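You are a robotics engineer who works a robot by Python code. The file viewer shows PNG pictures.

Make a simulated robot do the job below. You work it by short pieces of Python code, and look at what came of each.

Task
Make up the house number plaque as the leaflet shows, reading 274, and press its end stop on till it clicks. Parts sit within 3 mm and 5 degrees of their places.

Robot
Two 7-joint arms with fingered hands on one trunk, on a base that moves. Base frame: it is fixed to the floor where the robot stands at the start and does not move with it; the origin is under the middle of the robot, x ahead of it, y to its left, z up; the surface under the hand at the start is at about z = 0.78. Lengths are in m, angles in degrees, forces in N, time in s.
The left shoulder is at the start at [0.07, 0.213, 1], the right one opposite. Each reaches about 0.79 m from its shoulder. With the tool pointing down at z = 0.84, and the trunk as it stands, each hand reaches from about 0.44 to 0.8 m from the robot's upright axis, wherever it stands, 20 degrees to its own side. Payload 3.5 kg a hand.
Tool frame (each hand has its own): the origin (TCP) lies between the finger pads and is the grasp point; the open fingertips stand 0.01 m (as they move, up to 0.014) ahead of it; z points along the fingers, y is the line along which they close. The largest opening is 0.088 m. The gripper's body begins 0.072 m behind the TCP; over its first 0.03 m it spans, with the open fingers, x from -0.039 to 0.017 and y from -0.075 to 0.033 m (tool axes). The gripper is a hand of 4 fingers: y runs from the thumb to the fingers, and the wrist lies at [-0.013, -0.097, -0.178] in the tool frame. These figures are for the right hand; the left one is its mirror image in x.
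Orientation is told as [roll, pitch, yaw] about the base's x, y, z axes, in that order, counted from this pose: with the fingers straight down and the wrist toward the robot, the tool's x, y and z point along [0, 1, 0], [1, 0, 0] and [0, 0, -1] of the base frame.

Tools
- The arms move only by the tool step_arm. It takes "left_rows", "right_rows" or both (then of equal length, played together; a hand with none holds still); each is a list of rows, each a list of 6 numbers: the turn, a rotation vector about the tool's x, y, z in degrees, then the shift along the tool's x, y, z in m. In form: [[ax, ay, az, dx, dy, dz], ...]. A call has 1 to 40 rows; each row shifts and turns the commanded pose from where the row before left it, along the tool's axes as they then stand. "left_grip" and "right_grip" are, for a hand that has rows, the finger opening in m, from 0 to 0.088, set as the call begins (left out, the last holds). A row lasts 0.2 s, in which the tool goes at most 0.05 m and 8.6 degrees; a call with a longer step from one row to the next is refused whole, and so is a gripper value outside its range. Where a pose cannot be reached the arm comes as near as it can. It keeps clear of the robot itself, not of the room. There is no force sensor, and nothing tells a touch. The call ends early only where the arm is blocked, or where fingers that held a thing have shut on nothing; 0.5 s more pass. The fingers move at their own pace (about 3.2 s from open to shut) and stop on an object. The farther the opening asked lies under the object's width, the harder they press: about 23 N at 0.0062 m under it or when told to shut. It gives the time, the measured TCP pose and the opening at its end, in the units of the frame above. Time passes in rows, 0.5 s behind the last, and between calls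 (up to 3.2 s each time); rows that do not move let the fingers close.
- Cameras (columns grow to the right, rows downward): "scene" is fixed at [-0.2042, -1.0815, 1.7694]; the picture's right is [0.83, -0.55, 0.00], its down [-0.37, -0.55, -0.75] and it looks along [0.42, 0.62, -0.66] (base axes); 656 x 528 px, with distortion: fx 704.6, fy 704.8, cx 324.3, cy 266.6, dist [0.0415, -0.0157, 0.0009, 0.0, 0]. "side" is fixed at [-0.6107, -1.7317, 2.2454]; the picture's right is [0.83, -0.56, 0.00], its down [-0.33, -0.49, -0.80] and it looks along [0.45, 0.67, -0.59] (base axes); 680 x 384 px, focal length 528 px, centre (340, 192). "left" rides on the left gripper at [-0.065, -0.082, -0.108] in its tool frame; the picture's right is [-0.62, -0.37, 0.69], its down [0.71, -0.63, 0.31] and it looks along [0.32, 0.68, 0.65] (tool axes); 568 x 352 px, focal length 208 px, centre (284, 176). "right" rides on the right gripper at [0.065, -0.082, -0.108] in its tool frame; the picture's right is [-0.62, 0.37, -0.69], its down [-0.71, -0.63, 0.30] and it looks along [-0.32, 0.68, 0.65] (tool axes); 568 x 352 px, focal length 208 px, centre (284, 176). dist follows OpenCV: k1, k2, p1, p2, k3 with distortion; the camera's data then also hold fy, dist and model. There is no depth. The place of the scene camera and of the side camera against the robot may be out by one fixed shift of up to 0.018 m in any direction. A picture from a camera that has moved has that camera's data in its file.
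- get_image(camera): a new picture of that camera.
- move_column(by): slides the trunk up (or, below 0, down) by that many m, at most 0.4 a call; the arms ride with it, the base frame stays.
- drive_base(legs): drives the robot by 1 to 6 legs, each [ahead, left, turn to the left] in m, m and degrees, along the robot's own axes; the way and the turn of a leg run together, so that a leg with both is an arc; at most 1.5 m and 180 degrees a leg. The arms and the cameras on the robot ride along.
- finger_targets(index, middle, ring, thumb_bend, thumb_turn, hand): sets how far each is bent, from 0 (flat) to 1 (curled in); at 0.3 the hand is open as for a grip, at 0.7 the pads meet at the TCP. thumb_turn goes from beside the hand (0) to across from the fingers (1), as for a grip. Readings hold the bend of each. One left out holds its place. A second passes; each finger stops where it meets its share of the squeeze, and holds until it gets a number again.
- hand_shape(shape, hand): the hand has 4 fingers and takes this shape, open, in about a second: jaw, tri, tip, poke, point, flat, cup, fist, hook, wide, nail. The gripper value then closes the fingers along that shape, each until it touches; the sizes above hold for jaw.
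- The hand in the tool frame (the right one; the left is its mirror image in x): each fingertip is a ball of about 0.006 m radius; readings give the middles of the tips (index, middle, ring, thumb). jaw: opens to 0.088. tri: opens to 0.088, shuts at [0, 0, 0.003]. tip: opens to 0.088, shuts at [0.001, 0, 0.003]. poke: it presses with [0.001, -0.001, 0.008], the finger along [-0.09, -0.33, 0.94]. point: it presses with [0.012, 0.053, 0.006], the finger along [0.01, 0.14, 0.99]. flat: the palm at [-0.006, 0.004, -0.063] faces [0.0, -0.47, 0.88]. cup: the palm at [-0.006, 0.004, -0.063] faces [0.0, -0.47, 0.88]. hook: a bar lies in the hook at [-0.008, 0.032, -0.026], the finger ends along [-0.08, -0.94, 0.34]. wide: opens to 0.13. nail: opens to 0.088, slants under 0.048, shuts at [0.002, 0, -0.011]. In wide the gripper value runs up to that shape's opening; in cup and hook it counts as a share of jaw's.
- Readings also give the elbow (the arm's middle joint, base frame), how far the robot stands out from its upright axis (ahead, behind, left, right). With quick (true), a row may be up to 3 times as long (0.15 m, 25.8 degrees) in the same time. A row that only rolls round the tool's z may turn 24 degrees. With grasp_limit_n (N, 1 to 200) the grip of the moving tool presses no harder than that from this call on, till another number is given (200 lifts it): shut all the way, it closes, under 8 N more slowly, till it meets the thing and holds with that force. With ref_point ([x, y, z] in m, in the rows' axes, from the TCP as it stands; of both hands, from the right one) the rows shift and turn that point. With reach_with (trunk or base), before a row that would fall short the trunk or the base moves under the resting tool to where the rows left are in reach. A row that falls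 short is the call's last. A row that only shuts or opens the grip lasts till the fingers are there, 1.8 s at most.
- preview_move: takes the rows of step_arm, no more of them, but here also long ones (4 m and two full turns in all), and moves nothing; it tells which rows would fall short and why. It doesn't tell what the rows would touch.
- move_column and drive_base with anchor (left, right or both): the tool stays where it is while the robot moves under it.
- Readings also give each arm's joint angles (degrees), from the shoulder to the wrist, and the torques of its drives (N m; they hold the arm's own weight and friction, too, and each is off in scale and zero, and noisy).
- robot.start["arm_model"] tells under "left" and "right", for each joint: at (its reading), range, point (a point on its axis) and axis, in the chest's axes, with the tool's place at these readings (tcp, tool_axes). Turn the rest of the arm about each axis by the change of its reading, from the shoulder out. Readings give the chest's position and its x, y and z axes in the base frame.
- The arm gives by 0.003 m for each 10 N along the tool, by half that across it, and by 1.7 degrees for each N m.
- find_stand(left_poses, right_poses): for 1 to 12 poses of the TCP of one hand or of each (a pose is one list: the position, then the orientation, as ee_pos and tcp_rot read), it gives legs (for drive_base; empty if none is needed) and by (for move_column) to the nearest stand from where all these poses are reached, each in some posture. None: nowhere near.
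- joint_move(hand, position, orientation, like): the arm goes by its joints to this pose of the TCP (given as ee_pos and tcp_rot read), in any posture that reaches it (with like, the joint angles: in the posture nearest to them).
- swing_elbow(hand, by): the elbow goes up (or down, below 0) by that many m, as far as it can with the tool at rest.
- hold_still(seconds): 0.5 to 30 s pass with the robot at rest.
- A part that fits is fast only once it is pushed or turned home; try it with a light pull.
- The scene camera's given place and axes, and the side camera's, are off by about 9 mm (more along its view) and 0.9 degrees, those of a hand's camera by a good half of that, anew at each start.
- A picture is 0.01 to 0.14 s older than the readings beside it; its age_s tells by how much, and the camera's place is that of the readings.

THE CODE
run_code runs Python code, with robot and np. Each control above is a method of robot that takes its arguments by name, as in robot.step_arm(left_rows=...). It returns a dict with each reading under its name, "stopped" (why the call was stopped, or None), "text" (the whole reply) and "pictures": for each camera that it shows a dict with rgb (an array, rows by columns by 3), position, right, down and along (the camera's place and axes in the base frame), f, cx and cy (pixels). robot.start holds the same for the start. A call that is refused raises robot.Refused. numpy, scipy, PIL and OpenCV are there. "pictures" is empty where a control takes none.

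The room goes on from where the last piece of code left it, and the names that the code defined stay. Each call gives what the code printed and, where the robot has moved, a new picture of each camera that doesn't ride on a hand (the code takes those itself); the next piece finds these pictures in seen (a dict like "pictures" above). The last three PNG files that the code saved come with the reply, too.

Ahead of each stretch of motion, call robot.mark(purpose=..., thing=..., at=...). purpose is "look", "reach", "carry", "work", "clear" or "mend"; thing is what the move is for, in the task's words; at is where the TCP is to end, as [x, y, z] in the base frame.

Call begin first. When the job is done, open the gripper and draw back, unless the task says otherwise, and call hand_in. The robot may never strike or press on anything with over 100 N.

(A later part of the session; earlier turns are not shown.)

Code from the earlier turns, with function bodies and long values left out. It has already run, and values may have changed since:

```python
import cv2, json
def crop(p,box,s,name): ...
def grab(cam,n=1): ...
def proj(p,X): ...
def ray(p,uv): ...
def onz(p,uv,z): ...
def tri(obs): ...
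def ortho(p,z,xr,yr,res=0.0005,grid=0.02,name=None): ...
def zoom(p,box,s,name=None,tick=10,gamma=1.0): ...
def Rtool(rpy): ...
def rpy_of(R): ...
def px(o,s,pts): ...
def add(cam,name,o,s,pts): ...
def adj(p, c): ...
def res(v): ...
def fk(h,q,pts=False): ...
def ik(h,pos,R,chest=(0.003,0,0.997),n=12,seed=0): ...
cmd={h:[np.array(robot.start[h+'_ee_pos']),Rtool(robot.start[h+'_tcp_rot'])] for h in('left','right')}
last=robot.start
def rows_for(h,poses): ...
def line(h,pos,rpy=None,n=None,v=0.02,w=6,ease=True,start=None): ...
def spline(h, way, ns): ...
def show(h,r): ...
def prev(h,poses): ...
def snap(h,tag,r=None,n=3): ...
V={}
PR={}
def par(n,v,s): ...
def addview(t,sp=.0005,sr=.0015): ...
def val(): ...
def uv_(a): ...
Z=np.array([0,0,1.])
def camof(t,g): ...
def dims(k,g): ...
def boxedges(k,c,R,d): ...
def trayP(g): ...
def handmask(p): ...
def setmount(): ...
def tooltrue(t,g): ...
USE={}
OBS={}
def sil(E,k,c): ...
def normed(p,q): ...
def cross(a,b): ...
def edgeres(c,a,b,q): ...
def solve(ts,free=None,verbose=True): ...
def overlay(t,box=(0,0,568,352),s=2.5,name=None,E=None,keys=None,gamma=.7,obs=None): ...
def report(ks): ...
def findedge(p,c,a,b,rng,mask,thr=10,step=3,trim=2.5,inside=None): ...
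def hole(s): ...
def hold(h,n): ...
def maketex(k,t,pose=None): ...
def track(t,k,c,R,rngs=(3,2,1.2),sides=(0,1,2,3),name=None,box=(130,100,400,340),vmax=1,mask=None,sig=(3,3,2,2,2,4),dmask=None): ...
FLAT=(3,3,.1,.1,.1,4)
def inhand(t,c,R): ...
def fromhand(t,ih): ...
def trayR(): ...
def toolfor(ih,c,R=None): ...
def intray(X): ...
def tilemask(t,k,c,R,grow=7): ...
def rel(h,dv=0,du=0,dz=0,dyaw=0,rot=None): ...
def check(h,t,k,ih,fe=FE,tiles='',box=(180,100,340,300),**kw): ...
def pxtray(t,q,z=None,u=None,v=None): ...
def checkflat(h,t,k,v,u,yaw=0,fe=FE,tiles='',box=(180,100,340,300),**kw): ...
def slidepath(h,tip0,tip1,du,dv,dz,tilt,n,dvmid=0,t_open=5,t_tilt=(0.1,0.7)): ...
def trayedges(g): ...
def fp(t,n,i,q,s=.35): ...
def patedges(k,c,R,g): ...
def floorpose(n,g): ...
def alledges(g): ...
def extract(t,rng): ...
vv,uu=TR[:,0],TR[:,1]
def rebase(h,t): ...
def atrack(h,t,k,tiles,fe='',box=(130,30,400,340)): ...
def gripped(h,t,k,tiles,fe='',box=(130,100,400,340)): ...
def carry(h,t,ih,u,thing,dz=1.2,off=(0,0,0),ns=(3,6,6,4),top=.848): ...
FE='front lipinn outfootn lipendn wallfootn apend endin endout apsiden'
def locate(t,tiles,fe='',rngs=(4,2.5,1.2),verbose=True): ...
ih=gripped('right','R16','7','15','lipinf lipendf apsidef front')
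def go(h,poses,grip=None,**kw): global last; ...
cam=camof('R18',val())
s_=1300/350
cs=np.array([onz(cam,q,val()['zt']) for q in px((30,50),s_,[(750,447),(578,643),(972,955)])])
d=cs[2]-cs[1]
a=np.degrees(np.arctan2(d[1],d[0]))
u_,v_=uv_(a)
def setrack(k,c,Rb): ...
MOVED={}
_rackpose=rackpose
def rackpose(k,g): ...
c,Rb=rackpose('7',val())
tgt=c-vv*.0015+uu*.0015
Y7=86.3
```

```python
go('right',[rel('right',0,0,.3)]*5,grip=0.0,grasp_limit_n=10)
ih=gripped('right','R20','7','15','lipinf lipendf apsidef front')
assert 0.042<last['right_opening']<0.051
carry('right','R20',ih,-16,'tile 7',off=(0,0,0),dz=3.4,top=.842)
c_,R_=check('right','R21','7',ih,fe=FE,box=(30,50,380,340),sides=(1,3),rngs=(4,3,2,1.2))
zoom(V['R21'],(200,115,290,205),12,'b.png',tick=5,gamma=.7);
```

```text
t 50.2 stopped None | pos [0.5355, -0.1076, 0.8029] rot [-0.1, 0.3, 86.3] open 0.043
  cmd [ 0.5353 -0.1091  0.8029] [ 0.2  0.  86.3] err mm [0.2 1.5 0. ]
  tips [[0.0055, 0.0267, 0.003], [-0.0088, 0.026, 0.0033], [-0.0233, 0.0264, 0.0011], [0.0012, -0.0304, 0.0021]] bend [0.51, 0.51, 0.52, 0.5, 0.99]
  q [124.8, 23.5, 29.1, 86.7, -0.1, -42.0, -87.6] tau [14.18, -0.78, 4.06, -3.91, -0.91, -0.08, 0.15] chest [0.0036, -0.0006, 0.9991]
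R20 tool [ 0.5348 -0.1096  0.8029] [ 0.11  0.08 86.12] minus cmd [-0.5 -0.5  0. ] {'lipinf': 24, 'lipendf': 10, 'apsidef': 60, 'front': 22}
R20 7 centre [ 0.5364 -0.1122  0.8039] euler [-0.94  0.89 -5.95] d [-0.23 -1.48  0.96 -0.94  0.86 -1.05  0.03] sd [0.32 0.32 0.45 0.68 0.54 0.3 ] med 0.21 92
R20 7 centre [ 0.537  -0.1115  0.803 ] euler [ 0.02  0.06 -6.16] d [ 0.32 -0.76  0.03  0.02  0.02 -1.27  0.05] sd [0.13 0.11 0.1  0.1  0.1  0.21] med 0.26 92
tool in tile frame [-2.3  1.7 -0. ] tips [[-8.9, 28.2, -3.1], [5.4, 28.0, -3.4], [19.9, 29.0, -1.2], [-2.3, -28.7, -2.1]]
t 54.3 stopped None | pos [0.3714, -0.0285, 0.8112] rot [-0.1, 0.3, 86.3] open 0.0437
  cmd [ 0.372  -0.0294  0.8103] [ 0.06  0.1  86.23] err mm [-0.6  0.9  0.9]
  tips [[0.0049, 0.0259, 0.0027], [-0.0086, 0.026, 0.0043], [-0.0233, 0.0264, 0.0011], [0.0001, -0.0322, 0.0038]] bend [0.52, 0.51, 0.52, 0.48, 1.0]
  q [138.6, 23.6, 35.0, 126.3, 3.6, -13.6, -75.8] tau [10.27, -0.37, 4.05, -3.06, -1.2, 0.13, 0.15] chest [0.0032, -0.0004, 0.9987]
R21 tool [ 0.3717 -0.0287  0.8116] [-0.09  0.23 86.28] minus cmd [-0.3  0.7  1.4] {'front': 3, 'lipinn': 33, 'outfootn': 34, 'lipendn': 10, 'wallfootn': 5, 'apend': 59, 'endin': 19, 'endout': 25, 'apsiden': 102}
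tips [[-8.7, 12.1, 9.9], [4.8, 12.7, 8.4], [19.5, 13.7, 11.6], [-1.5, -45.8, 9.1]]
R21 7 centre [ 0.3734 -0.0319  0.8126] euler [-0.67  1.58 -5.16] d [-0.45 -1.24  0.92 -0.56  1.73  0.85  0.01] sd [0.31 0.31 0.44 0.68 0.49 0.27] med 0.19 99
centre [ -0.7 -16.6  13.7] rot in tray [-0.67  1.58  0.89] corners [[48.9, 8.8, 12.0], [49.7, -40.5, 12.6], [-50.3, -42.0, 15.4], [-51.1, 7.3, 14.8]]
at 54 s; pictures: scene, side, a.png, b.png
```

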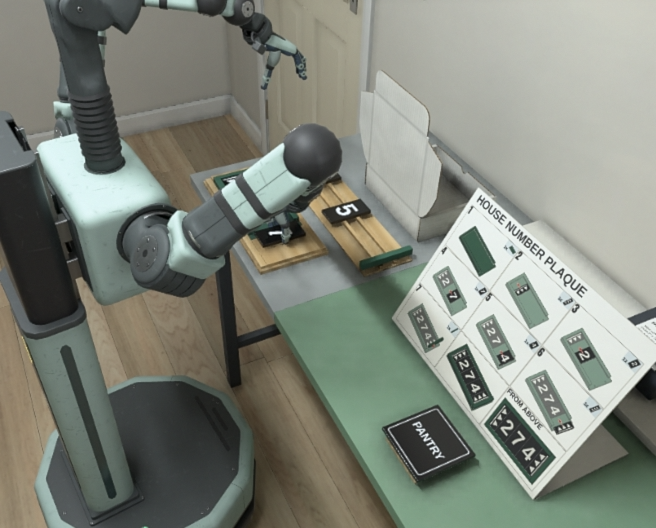

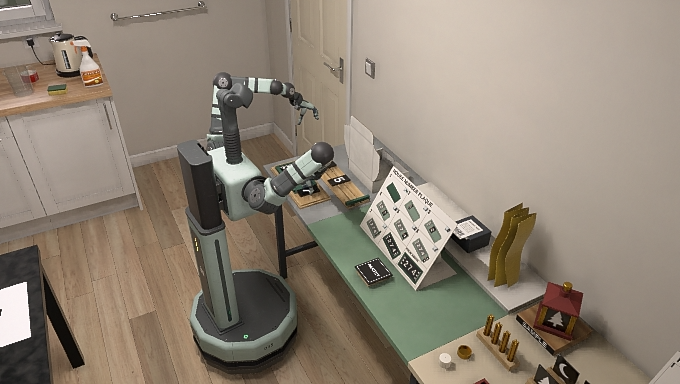

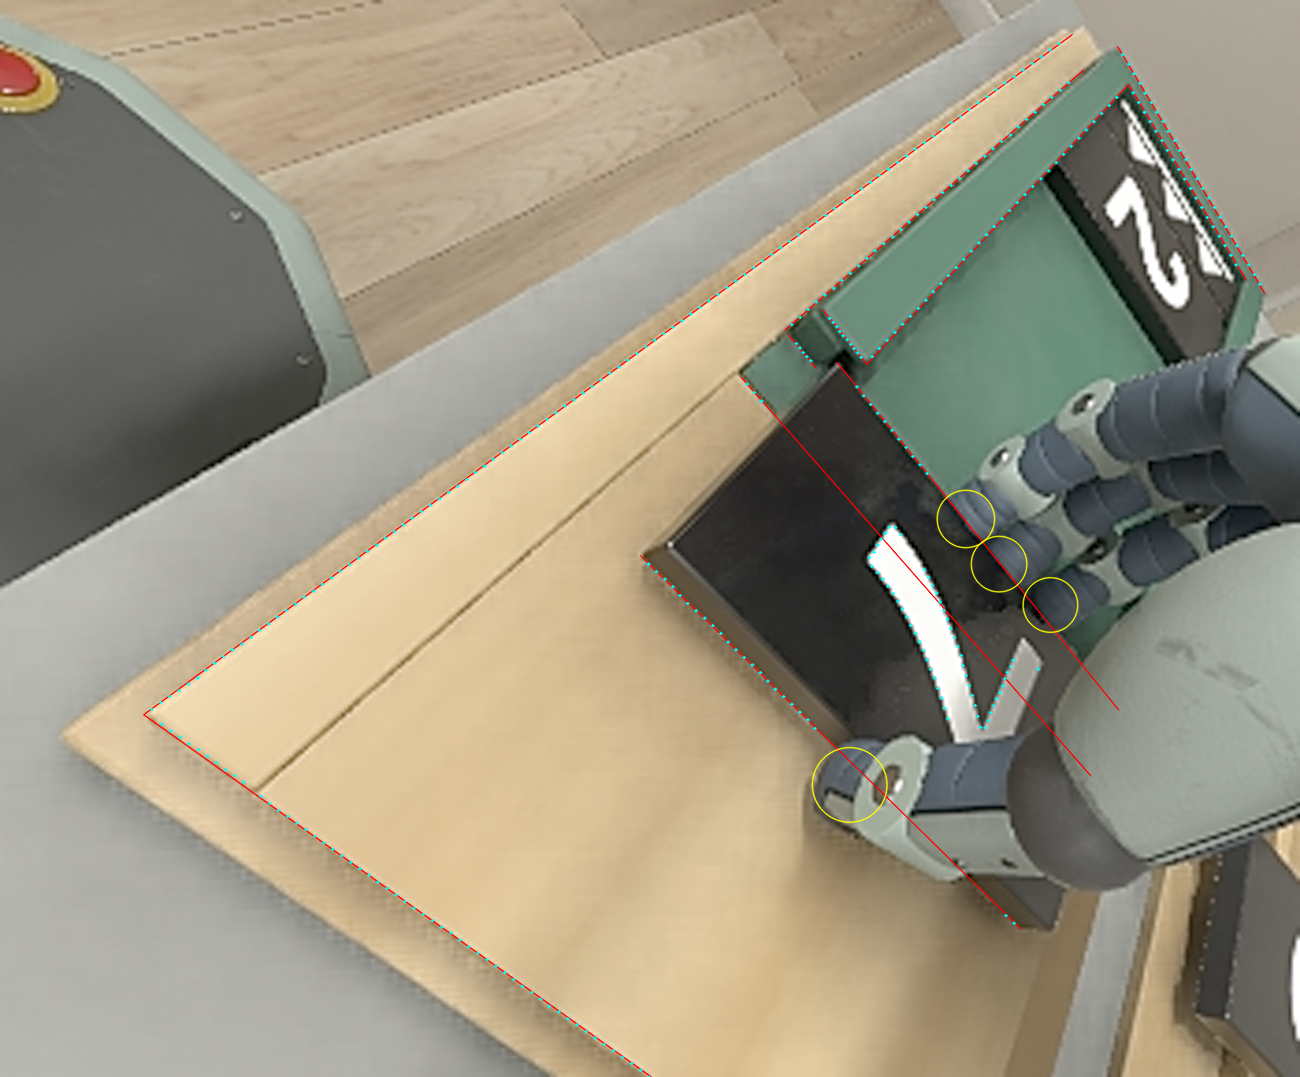

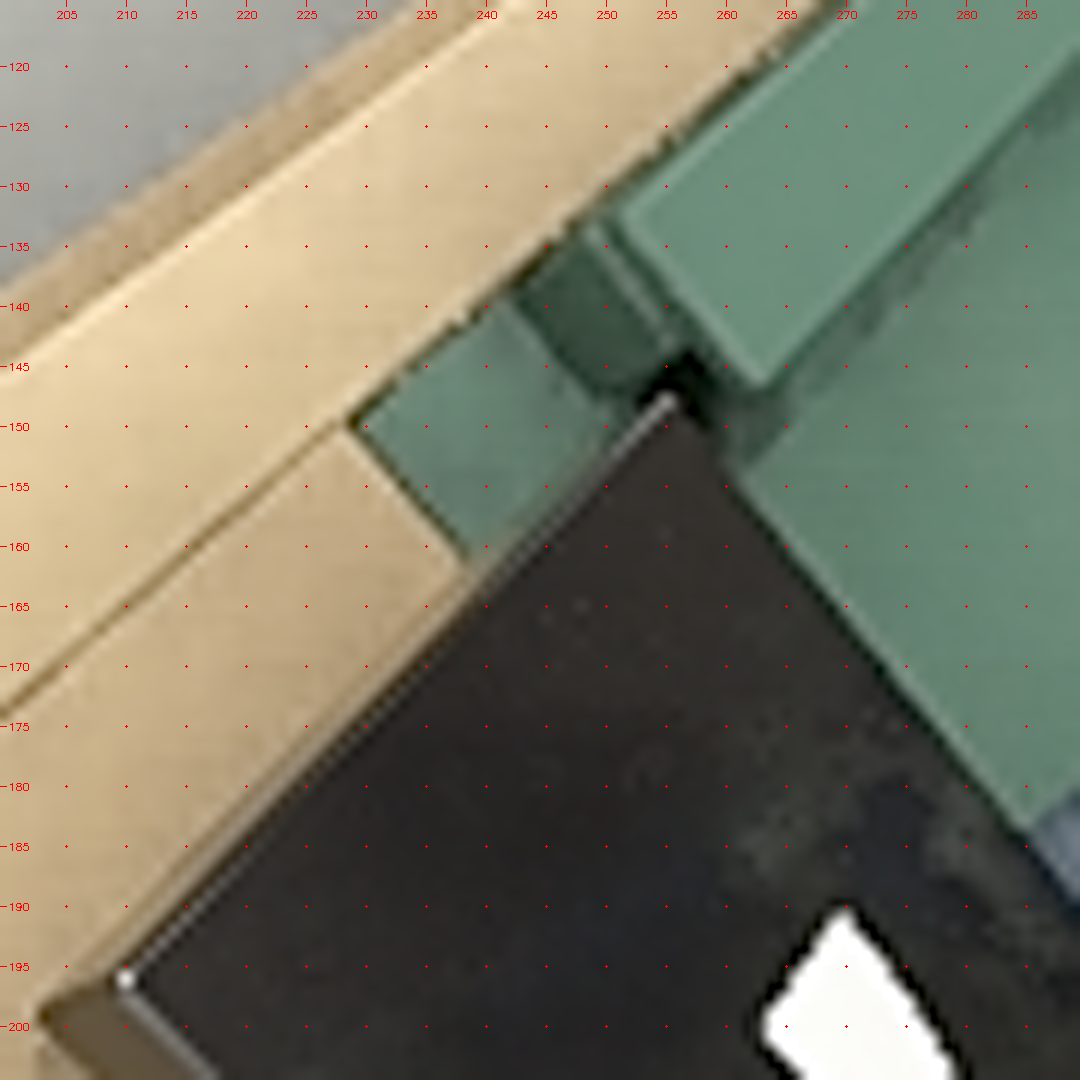

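```python
ps=[rel('right',.5,1.5,-1.5,-.5,[0,-.7,0]),rel('right',.9,2.5,-2.6,-.8,[0,-1.2,0])]
robot.mark(purpose='carry',thing='tile 7',at=ps[-1][0].tolist())
go('right',ps)
go('right',hold('right',2),grip=0.055)
c_,R_=checkflat('right','R22','7',0,-14,fe=FE,box=(30,50,380,340),sides=(1,3),rngs=(4,3,2,1.2))
zoom(V['R22'],(200,115,290,205),12,'b.png',tick=5,gamma=.7);
```

```text
t 55.3 stopped None | pos [0.3729, -0.0262, 0.81] rot [-1.1, 0.3, 85.8] open 0.0437
  cmd [ 0.3732 -0.027   0.8077] [-1.14  0.15 85.43] err mm [-0.3  0.8  2.3]
  tips [[0.0049, 0.0259, 0.0027], [-0.0086, 0.026, 0.0043], [-0.0233, 0.0264, 0.0011], [0.0001, -0.0322, 0.0038]] bend [0.52, 0.51, 0.52, 0.48, 1.0]
  q [138.4, 23.0, 35.2, 126.8, 3.7, -11.6, -75.6] tau [10.66, 0.52, 3.68, -2.71, -1.14, 0.11, 0.12] chest [0.0031, -0.0003, 0.9987]
t 56.8 stopped None | pos [0.3731, -0.0264, 0.8104] rot [-1.1, 0.3, 85.7] open 0.0566
  cmd [ 0.3732 -0.027   0.8077] [-1.14  0.15 85.43] err mm [-0.1  0.6  2.7]
  tips [[0.005, 0.0329, 0.003], [-0.0099, 0.0329, 0.0043], [-0.0235, 0.0332, 0.001], [-0.0004, -0.0348, 0.0027]] bend [0.45, 0.45, 0.45, 0.43, 0.99]
  q [138.5, 23.0, 35.2, 126.8, 3.7, -11.6, -75.6] tau [10.14, -0.36, 3.59, -2.82, -1.05, 0.06, 0.13] chest [0.003, -0.0004, 0.9987]
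R22 tool [ 0.3725 -0.0263  0.8096] [-1.14  0.3  85.72] minus cmd [-0.7  0.8  1.9] {'front': 3, 'lipinn': 34, 'outfootn': 35, 'lipendn': 10, 'wallfootn': 5, 'apend': 58, 'endin': 20, 'endout': 25, 'apsiden': 107}
tips [[-8.1, 21.6, 7.4], [6.8, 22.1, 6.4], [20.3, 22.8, 10.0], [-0.7, -45.9, 8.2]]
R22 7 centre [ 0.3753 -0.0286  0.807 ] euler [ 0.06  0.01 -5.45] d [ 0.95  0.76  0.11  0.06  0.01  0.59 -0.03] sd [0.13 0.11 0.1  0.1  0.1  0.19] med 0.41 111
centre [  0.9 -13.1   8.1] rot in tray [0.06 0.01 0.59] corners [[50.6, 12.0, 8.1], [51.1, -37.3, 8.1], [-48.9, -38.3, 8.1], [-49.4, 11.0, 8.1]]
at 57 s; pictures: scene, side, a.png, b.png
```

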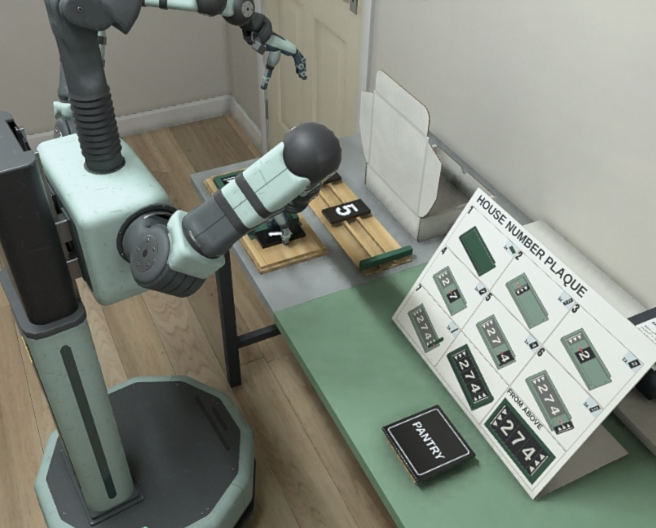

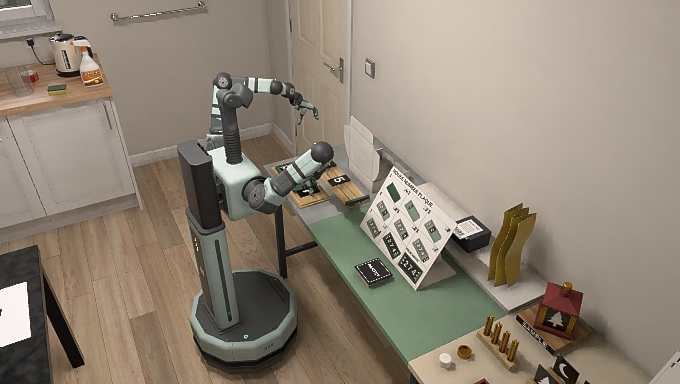

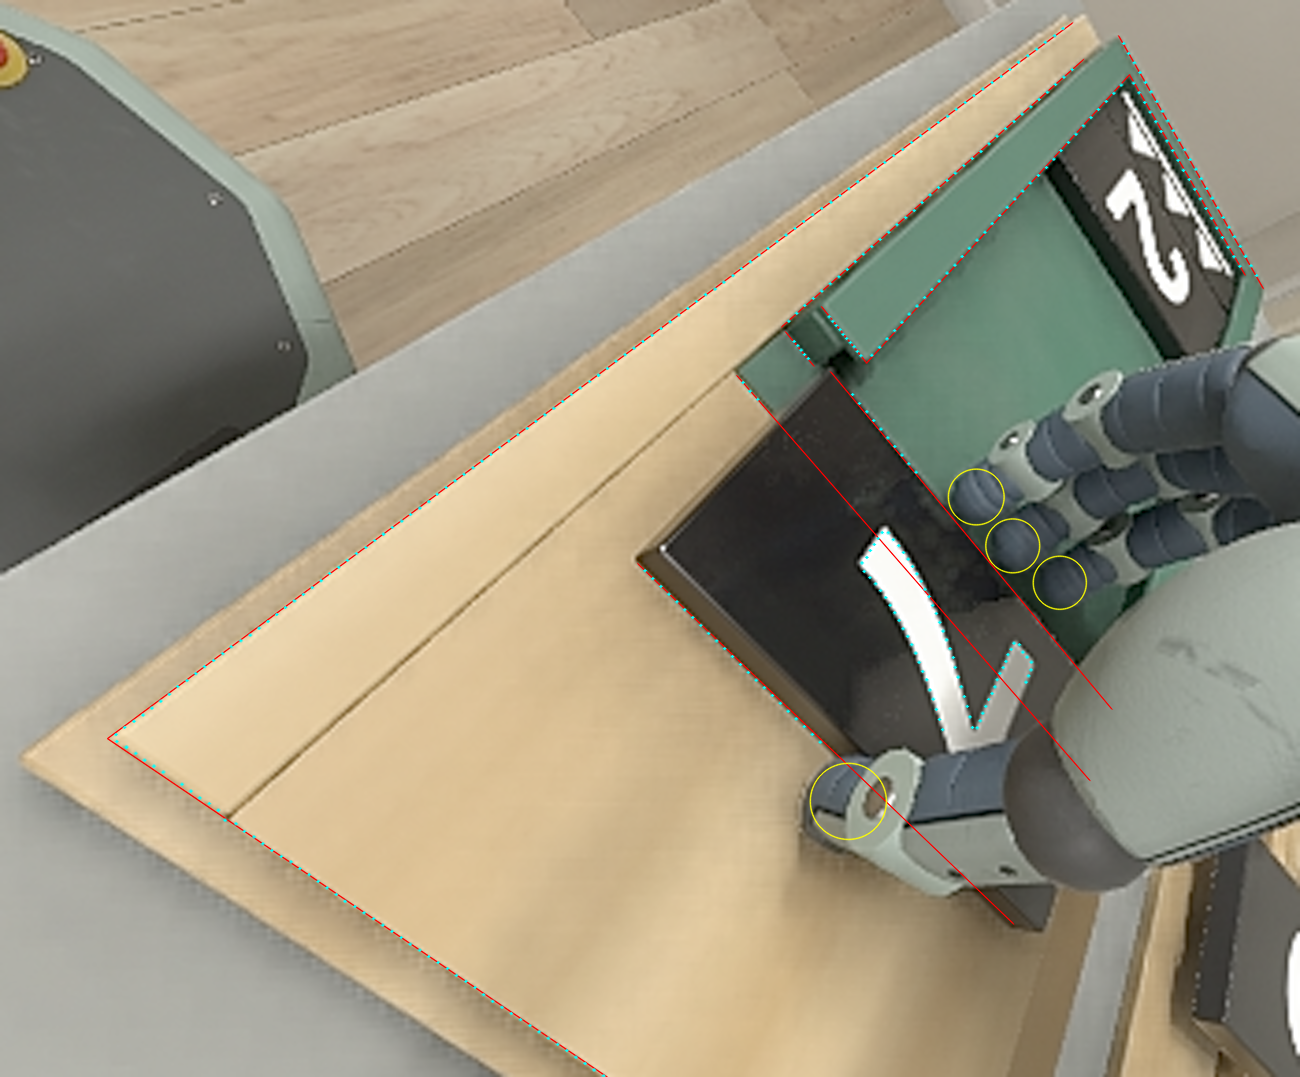

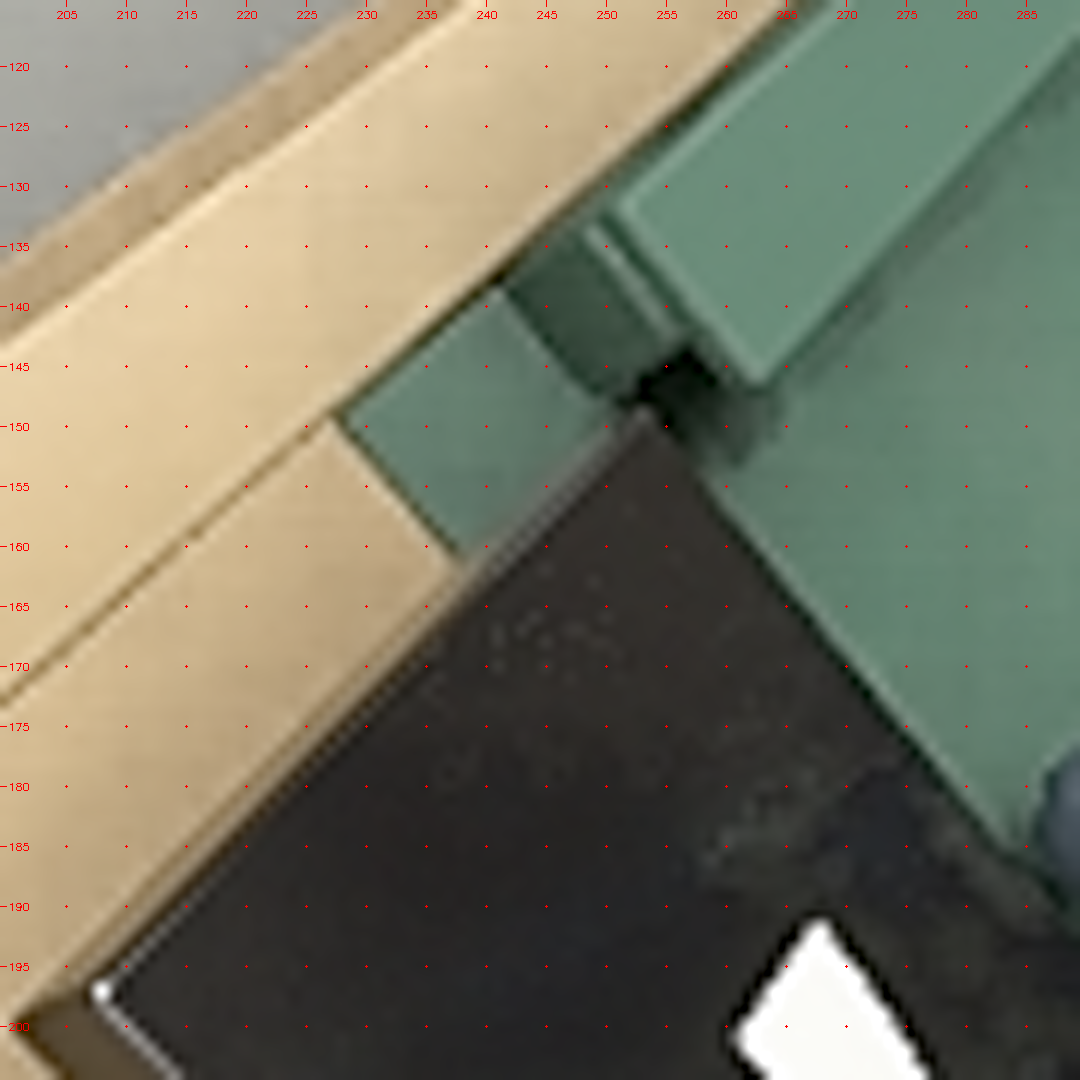

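```python
print(pxtray('R22',(253,148.3),z=8),pxtray('R22',(249.7,148),z=0)); c2,_=track('R22','7',c_,R_,sides=(1,3)); print(intray(c2))
ps=[rel('right',-.3,3,.1,0,[.5,.4,0]),rel('right',-.5,7,.2,0,[1,.8,0]),rel('right',-.5,11,.3,0,[1.5,1.1,0]),rel('right',-.5,15,.3,0,[1.5,1.1,0])]
robot.mark(purpose='work',thing='tile 7',at=ps[-1][0].tolist())
go('right',ps)
c_,R_=checkflat('right','R23','7',0,0,fe=FE,box=(30,50,380,340),sides=(1,3),rngs=(4,3,2,1.2))
```

```text
[-50.   11.9   8. ] [-50.5  17.3   0. ]
R22 7 centre [ 0.3741 -0.0296  0.8085] euler [-0.23  0.27 -5.7 ] d [-1.19 -0.98  1.53 -0.29  0.26 -0.24  0.01] sd [0.31 0.3  0.44 0.63 0.4  0.24] med 0.19 112
[ -0.2 -14.3   9.6]
t 58.0 stopped None | pos [0.3743, -0.0135, 0.8087] rot [-0.1, -1.4, 85.7] open 0.0551
  cmd [ 0.3742 -0.0121  0.808 ] [-0.08 -1.38 85.42] err mm [ 0.1 -1.4  0.7]
  tips [[0.005, 0.0329, 0.003], [-0.0099, 0.0329, 0.0043], [-0.0235, 0.0332, 0.001], [0.0013, -0.0337, 0.002]] bend [0.45, 0.45, 0.45, 0.45, 0.99]
  q [136.6, 21.9, 36.5, 125.3, 2.5, -11.5, -74.3] tau [9.91, 0.47, 4.19, -3.02, -1.28, 0.31, 0.07] chest [0.003, -0.0004, 0.9987]
R23 tool [ 0.3737 -0.0119  0.8091] [-0.1  -1.27 85.66] minus cmd [-0.6  0.2  1.1] {'front': 3, 'lipinn': 33, 'outfootn': 38, 'lipendn': 3, 'wallfootn': 5, 'apend': 25, 'endin': 20, 'endout': 25, 'apsiden': 126}
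tips [[-8.5, 36.1, 7.9], [6.4, 36.6, 6.6], [20.0, 37.2, 10.0], [-2.8, -30.4, 7.4]]
R23 7 centre [ 0.3744 -0.014   0.807 ] euler [  0.05   0.01 -14.95] d [-1.39  1.51  0.09  0.05  0.01 -8.9  -0.03] sd [0.12 0.11 0.1  0.1  0.1  0.19] med 0.31 116
centre [-1.5  1.4  8.1] rot in tray [ 0.05  0.01 -8.9 ] corners [[51.7, 18.0, 8.1], [44.1, -30.8, 8.1], [-54.8, -15.3, 8.1], [-47.2, 33.5, 8.1]]
at 58 s; pictures: scene, side, a.png
```

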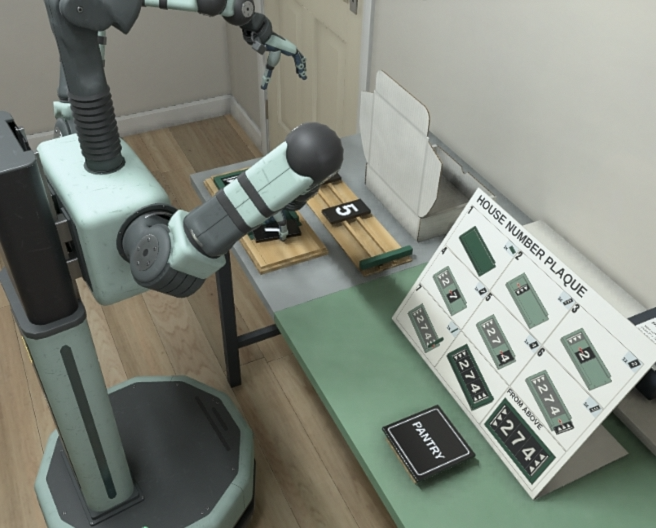

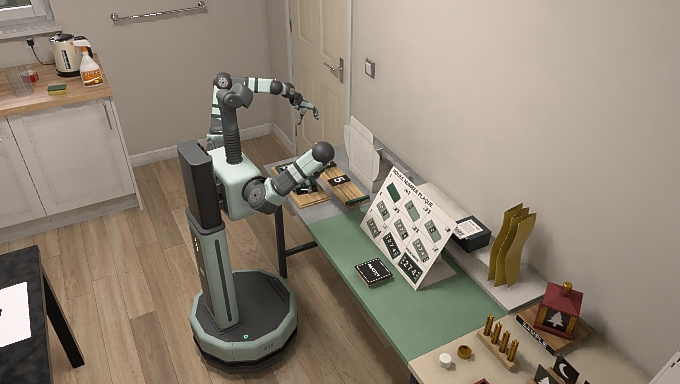

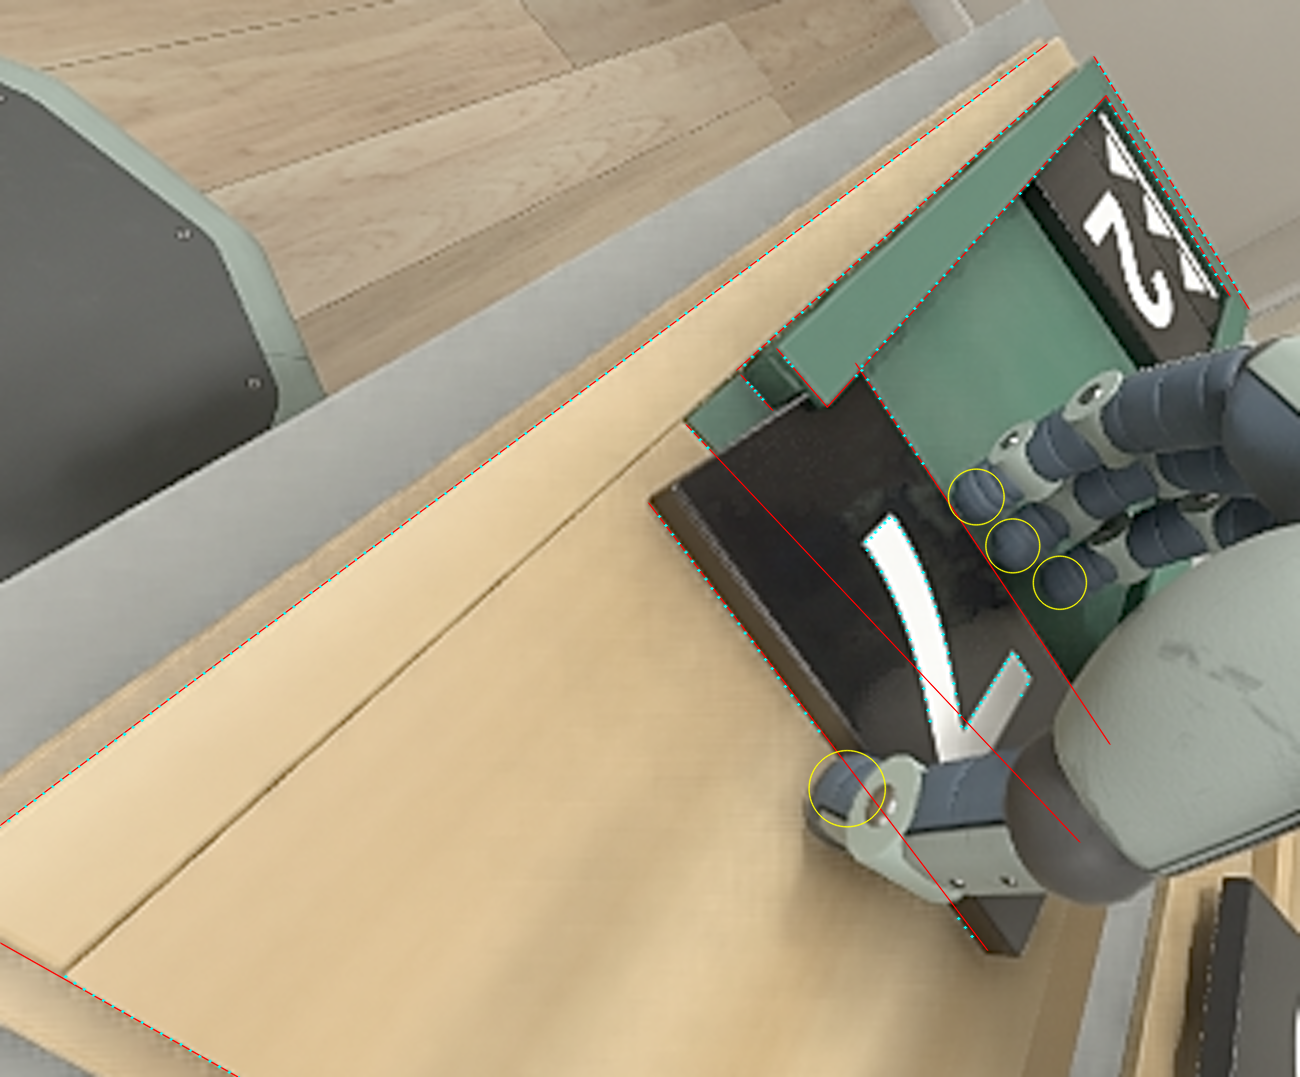

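```python
ps=[rel('right',0,-1.5,-.5),rel('right',0.3,-4,-.5),rel('right',.7,-7.5,-.4),rel('right',1.2,-10.5,-.3),rel('right',1.5,-12.5,-.3)]
robot.mark(purpose='mend',thing='tile 7',at=ps[-1][0].tolist())
go('right',ps,grip=0.0,grasp_limit_n=8)
c_,R_=checkflat('right','R24','7',0,-12,yaw=-1,fe=FE,box=(30,50,380,340),sides=(1,3),rngs=(4,3,2,1.2))
c2,_=track('R24','7',c_,R_,sides=(1,3)); print(intray(c2))
zoom(V['R24'],(200,115,290,205),12,'b.png',tick=5,gamma=.7);zoom(V['R24'],(260,255,350,345),12,'c.png',tick=5,gamma=.7);
```

```text
t 59.5 stopped None | pos [0.3754, -0.0251, 0.8086] rot [-0.2, -1.2, 85.7] open 0.0448
  cmd [ 0.3744 -0.0247  0.8077] [-0.08 -1.38 85.42] err mm [ 1.  -0.4  0.9]
  tips [[0.0047, 0.0295, 0.0027], [-0.0085, 0.0274, 0.0028], [-0.0227, 0.0232, 0.0], [-0.0005, -0.0321, 0.0037]] bend [0.5, 0.51, 0.55, 0.48, 1.0]
  q [137.4, 23.8, 34.8, 126.0, 2.5, -12.4, -76.2] tau [9.73, -0.82, 3.54, -2.57, -0.85, 0.03, 0.18] chest [0.003, -0.0004, 0.9987]
R24 tool [ 0.3743 -0.0248  0.8087] [-0.14 -1.18 85.7 ] minus cmd [-0.1 -0.1  1.1] {'front': 3, 'lipinn': 33, 'outfootn': 33, 'lipendn': 10, 'wallfootn': 5, 'apend': 51, 'endin': 1, 'endout': 2, 'apsiden': 108}
tips [[-6.1, 20.0, 7.8], [7.2, 18.3, 7.6], [21.5, 14.5, 10.4], [1.0, -41.4, 5.5]]
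R24 7 centre [ 0.3747 -0.0256  0.807 ] euler [  0.07   0.03 -14.34] d [ 0.16  1.82  0.12  0.07  0.02 -7.29 -0.05] sd [0.12 0.11 0.1  0.1  0.1  0.2 ] med 0.47 112
centre [ -0.  -10.2   8.1] rot in tray [ 0.07  0.03 -8.29] corners [[53.0, 7.0, 8.1], [45.9, -41.8, 8.1], [-53.1, -27.4, 8.1], [-46.0, 21.5, 8.2]]
R24 7 centre [ 0.3736 -0.0267  0.8087] euler [ -0.8    0.78 -14.18] d [-1.16 -1.16  1.69 -0.87  0.75  0.17 -0.03] sd [0.29 0.32 0.43 0.64 0.55 0.34] med 0.17 114
[ -1.1 -11.4   9.8]
at 59 s; pictures: scene, side, a.png, b.png, c.png
```

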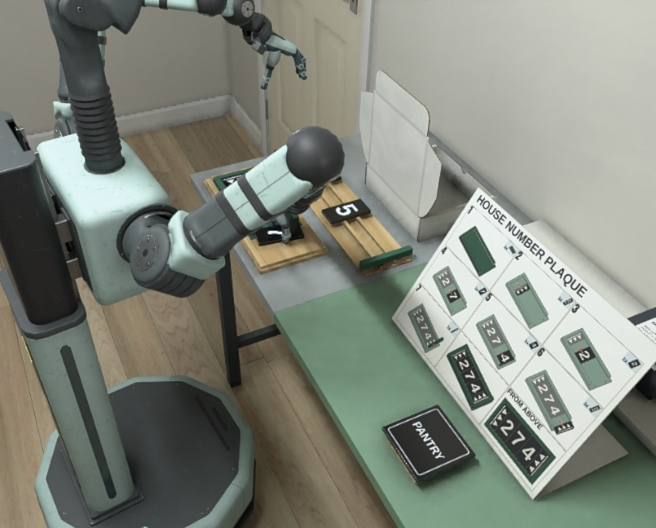

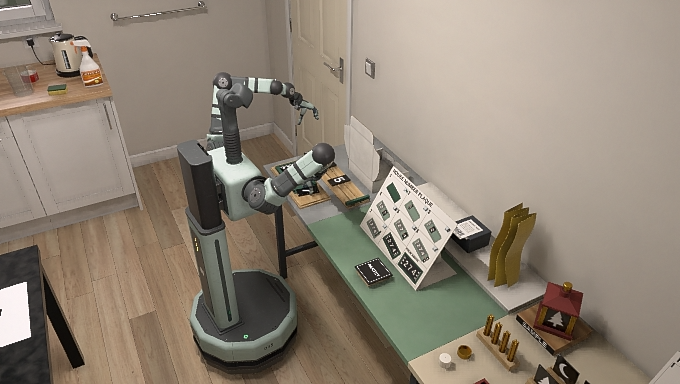

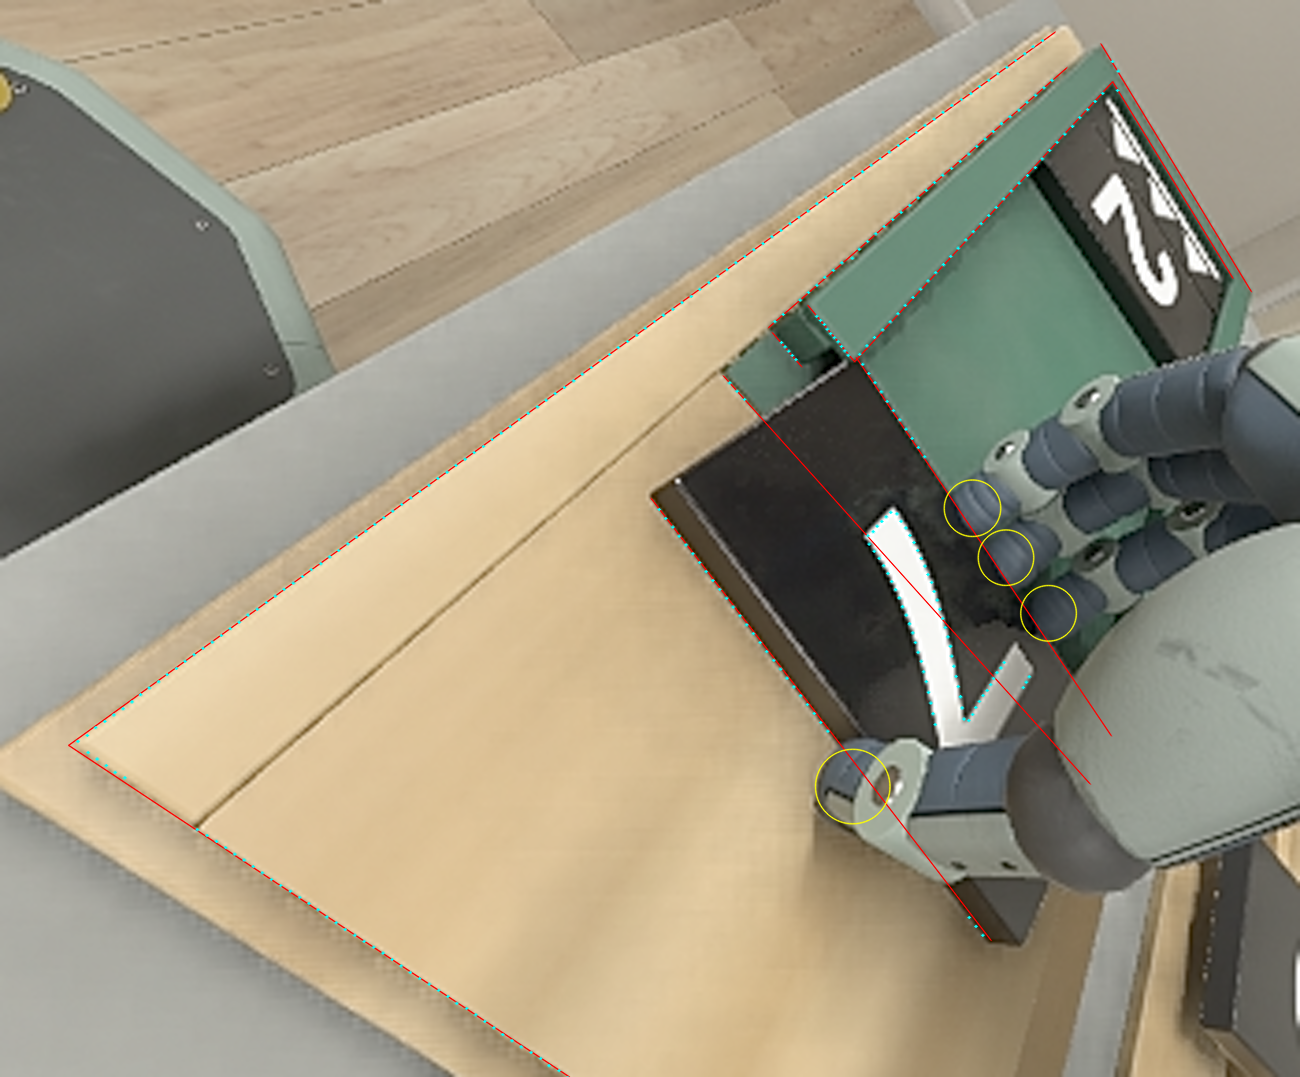

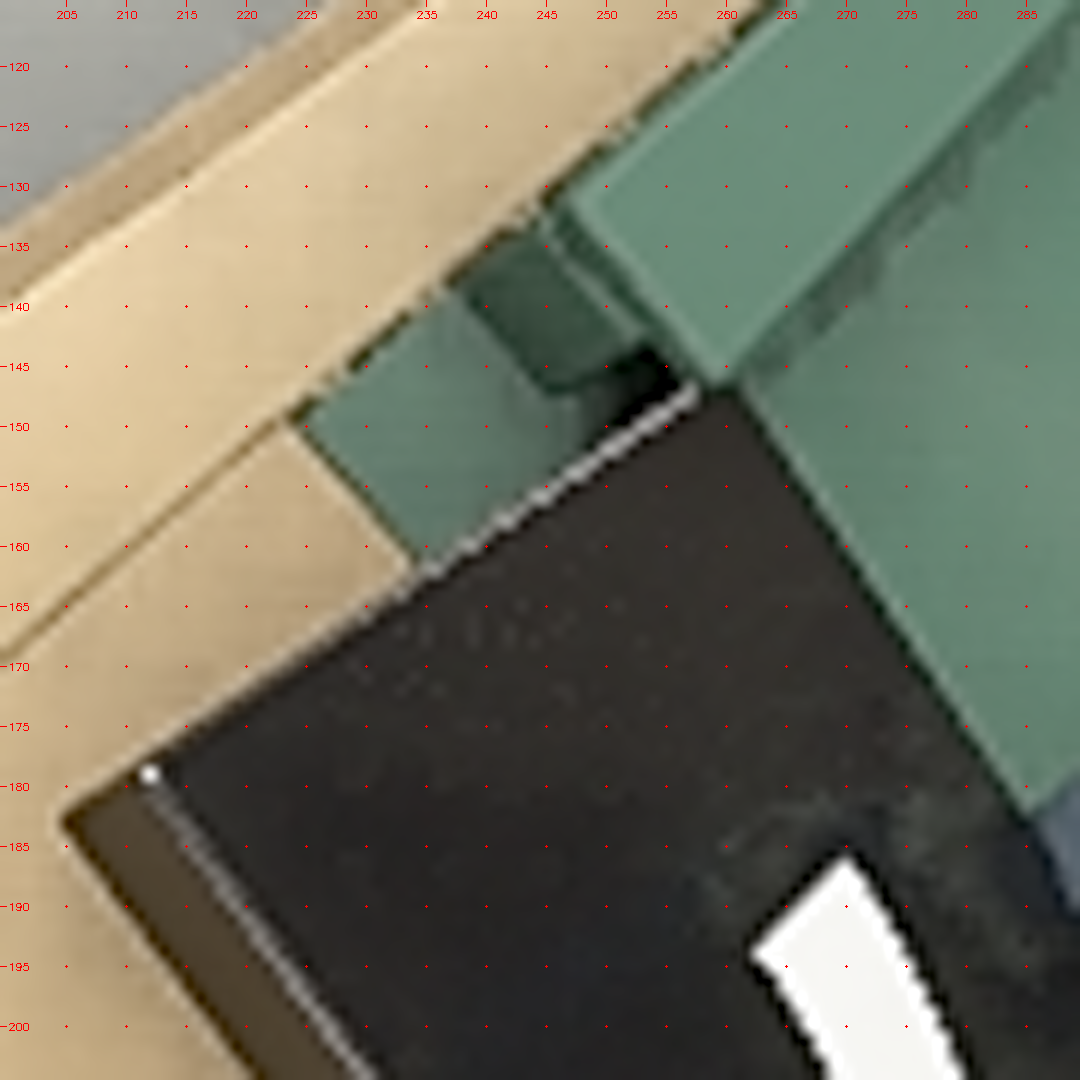

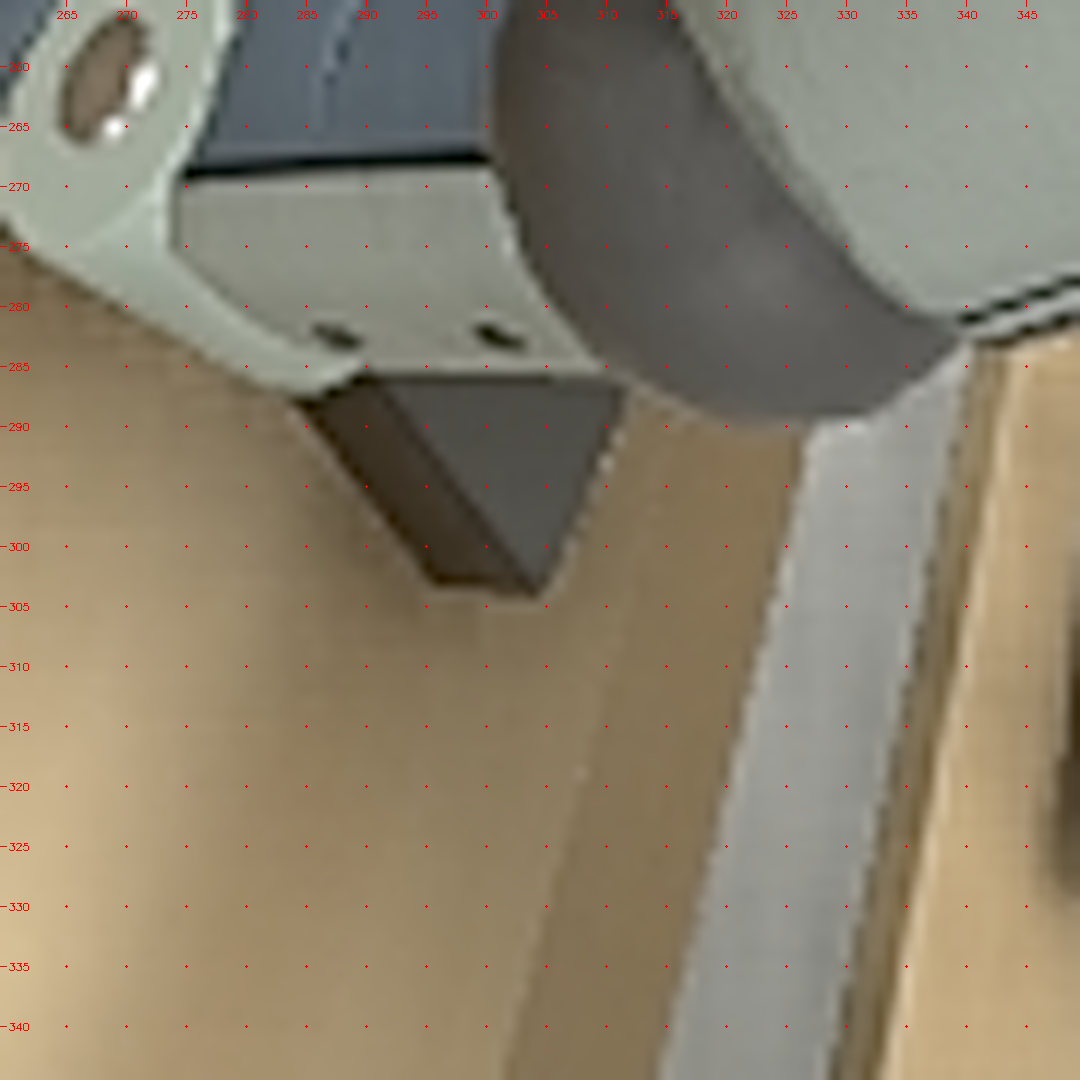

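```python
FE='front lipinn outfootn lipendn wallfootn apend endin endout apsiden apsidef'
def farmask(t):
    m=np.zeros((352,568),np.uint8); cam=camof(t,val()); T=trayP(val())
    a,b=proj(cam,np.array([T(.03,.074),T(.245,.074)])); cv2.line(m,tuple(a.astype(int).tolist()),tuple(b.astype(int).tolist()),1,5); return m
_te=trayedges
def trayedges(g):
    E=_te(g); T=trayP(g); E[('F','apfar')]=(T(-g['AL'],g['AO']),T(.0,g['AO']),None); E[('F','seamn')]=(T(-g['AL'],-g['SO']),T(-.002,-g['SO']),None); return E
par('SO',.0605,.001)
FE='front lipinn outfootn lipendn wallfootn apend endin endout apsiden apfar'
for t in('R5','R7','R8','R12','R22'): USE[t]=('',FE)
for t in('R10','R15','R18'): USE[t]=(USE[t][0].replace('7',''),USE[t][1])
mv=MOVED.pop('7')
TS=['R0','R1','R2','R3','R5','R7','R8','R9','R10','R12','R18','R22','L0']
USE['R18']=('15E','lipinf lipendf apsidef front apend wallfootf')
s_=1300/350
fp('R18','wallfootf',0,px((30,50),s_,[(709,63)])[0],.4);fp('R18','lipendf',0,px((30,50),s_,[(718,13)])[0],.4)
for rng in(2.5,1.2):
    for t in TS: extract(t,rng)
    solve(TS)
report([k for k in PR if '_' not in k and (k[-1] not in 'va' or k[0] in 'QPfr') and k[:2]!='sc'])
print({t:np.round(edgeres(camof(t,val()),*alledges(val())[('F','apfar')][:2],OBS[t][('F','apfar')]).mean(),2) for t in TS if ('F','apfar') in OBS[t]})
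locate('R15','157E','lipinf lipendf apsidef front'); maketex('7','R15')
for t,u,yw in(('R22',-14,.5),('R23',1,-8.9),('R24',-11,-8.2)):
    c_,R_=checkflat('right',t,'7',0,u,yaw=yw,fe=FE,box=(30,50,380,350),sides=(0,1,3)); c2,_=track(t,'7',c_,R_,sides=(0,1,3)); print('free',intray(c2))
```

```text
cost 293.9 5174
cost 233.0 5219
left0=-0.0039(0.0011), left1=0.0006(0.0013), left2=0.0034(0.0011), left3=-0.0043(0.0032), left4=-0.0023(0.0031), left5=-0.0016(0.0026), right0=-0.0029(0.0004), right1=-0.0018(0.0004), right2=0.0048(0.0008), right3=-0.0014(0.0013), right4=-0.0075(0.0010), right5=-0.0036(0.0012), rx=0.5538(0.0006), ry=0.0425(0.0005), ra=-6.1286(0.1237), zt=0.8034(0.0008), TL=0.0998(0.0004), TW=0.0493(0.0001), BW=0.0292(0.0001), TH=0.0081(0.0001), Au=0.2093(0.0004), 4u=0.1469(0.0003), 1u=0.0733(0.0002), 2u=-0.0000(0.0000), 5u=-0.0731(0.0001), 7u=-0.1465(0.0002), Bu=-0.2080(0.0003), Eu=-0.2523(0.0003), ze=0.8095(0.0008), EL=0.1213(0.0004), EW=0.0143(0.0002), EH=0.0132(0.0007), fx=0.3758(0.0005), fy=-0.0156(0.0005), fa=-6.0390(0.0880), zf=0.7990(0.0008), FH=0.0125(0.0002), FO=0.0597(0.0001), FI=0.0465(0.0001), FW=0.0512(0.0002), FM=0.0163(0.0001), FL=0.2399(0.0005), FE=0.0118(0.0002), LT=0.0030(0.0020), AL=0.0882(0.0002), AO=0.0738(0.0001), HU=0.0079(0.0003), HV=0.0299(0.0002), JO=0.0609(0.0001), FM2=0.0156(0.0002), Pa=0.0430(0.0010), Pb0=0.0090(0.0001), Pb1=0.0125(0.0001), Pp=0.0263(0.0001), Pw=0.0103(0.0001), Pt0=0.0051(0.0001), Pt1=-0.0116(0.0001), QR7u=-0.0037(0.0002), QR7v=0.0005(0.0001), QR7a=0.2544(0.1852), QR8u=0.0115(0.0001), QR8v=0.0009(0.0001), QR8a=1.7462(0.1695), QR9u=0.2139(0.0005), QR9v=0.0004(0.0002), QR9a=0.1007(0.2234), SO=0.0605(0.0010)
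{'R5': np.float64(0.02), 'R7': np.float64(-0.04), 'R8': np.float64(-0.02), 'R12': np.float64(0.01), 'R22': np.float64(0.03)}
R15 tool [ 0.5372 -0.1005  0.8038] [ 0.2  -0.07 85.19] minus cmd [ 2.   0.1 -1.4] {'lipinf': 26, 'lipendf': 10, 'apsidef': 65, 'front': 23}
R22 tool [ 0.3725 -0.0263  0.8095] [-1.1   0.3  85.73] minus cmd [-0.6  0.8  1.8] {'front': 3, 'lipinn': 34, 'outfootn': 35, 'lipendn': 10, 'wallfootn': 5, 'apend': 57, 'endin': 20, 'endout': 25, 'apsiden': 107, 'apfar': 17}
tips [[-8.1, 21.8, 7.2], [6.9, 22.2, 6.2], [20.4, 23.0, 9.8], [-0.6, -45.7, 8.0]]
R22 7 centre [ 0.3751 -0.0288  0.8071] euler [ 0.07  0.01 -5.5 ] d [ 0.76  0.7   0.11  0.07  0.01  0.04 -0.02] sd [0.13 0.11 0.1  0.1  0.1  0.18] med 0.39 112
centre [  0.7 -13.2   8.1] rot in tray [0.07 0.01 0.54] corners [[50.4, 11.9, 8.1], [50.8, -37.4, 8.1], [-49.0, -38.3, 8.1], [-49.5, 10.9, 8.1]]
R22 7 centre [ 0.374  -0.0296  0.8084] euler [ 0.13  0.27 -5.66] d [-1.05 -0.83  1.32  0.06  0.26 -0.16  0.03] sd [0.28 0.27 0.39 0.55 0.38 0.23] med 0.17 114
free [ -0.3 -14.2   9.4]
R23 tool [ 0.3737 -0.0119  0.809 ] [-0.09 -1.26 85.69] minus cmd [-0.5  0.2  1. ] {'front': 3, 'lipinn': 31, 'outfootn': 38, 'lipendn': 7, 'wallfootn': 6, 'apend': 24, 'endin': 20, 'endout': 25, 'apsiden': 126, 'apfar': 17}
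tips [[-8.4, 36.2, 7.7], [6.5, 36.7, 6.5], [20.1, 37.3, 9.8], [-2.7, -30.2, 7.3]]
R23 7 centre [ 0.3742 -0.0142  0.8071] euler [  0.05   0.   -15.04] d [-1.65  0.43  0.11  0.05  0.   -0.1  -0.03] sd [0.12 0.11 0.1  0.1  0.1  0.18] med 0.36 119
centre [-1.7  1.3  8.1] rot in tray [ 0.05  0.   -9.  ] corners [[51.5, 17.8, 8.1], [43.8, -30.9, 8.1], [-54.8, -15.3, 8.1], [-47.1, 33.4, 8.1]]
R23 7 centre [ 0.3733 -0.0149  0.8083] euler [ -0.4    0.28 -15.07] d [-0.93 -0.78  1.22 -0.45  0.27 -0.03  0.03] sd [0.25 0.26 0.35 0.51 0.47 0.29] med 0.22 119
free [-2.5  0.4  9.3]
R24 tool [ 0.3744 -0.0248  0.8087] [-0.15 -1.2  85.73] minus cmd [-0.  -0.1  1.1] {'front': 3, 'lipinn': 32, 'outfootn': 33, 'lipendn': 8, 'wallfootn': 5, 'apend': 52, 'endin': 1, 'apsiden': 108, 'apfar': 17}
tips [[-6.0, 20.1, 7.6], [7.2, 18.4, 7.5], [21.5, 14.6, 10.3], [1.1, -41.3, 5.4]]
R24 7 centre [ 0.3745 -0.0257  0.8071] euler [  0.07   0.03 -14.38] d [-0.08  0.79  0.12  0.07  0.03 -0.14 -0.05] sd [0.12 0.11 0.1  0.1  0.1  0.19] med 0.46 115
centre [ -0.2 -10.2   8.1] rot in tray [ 0.07  0.03 -8.34] corners [[52.8, 6.9, 8.1], [45.7, -41.8, 8.1], [-53.1, -27.4, 8.1], [-46.0, 21.4, 8.2]]
R24 7 centre [ 0.3735 -0.0267  0.8085] euler [ -0.34   0.78 -14.11] d [-0.99 -0.92  1.4  -0.41  0.75  0.26  0.  ] sd [0.26 0.3  0.38 0.6  0.54 0.32] med 0.19 115
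free [ -1.1 -11.2   9.5]
at 59 s; pictures: a.png
```

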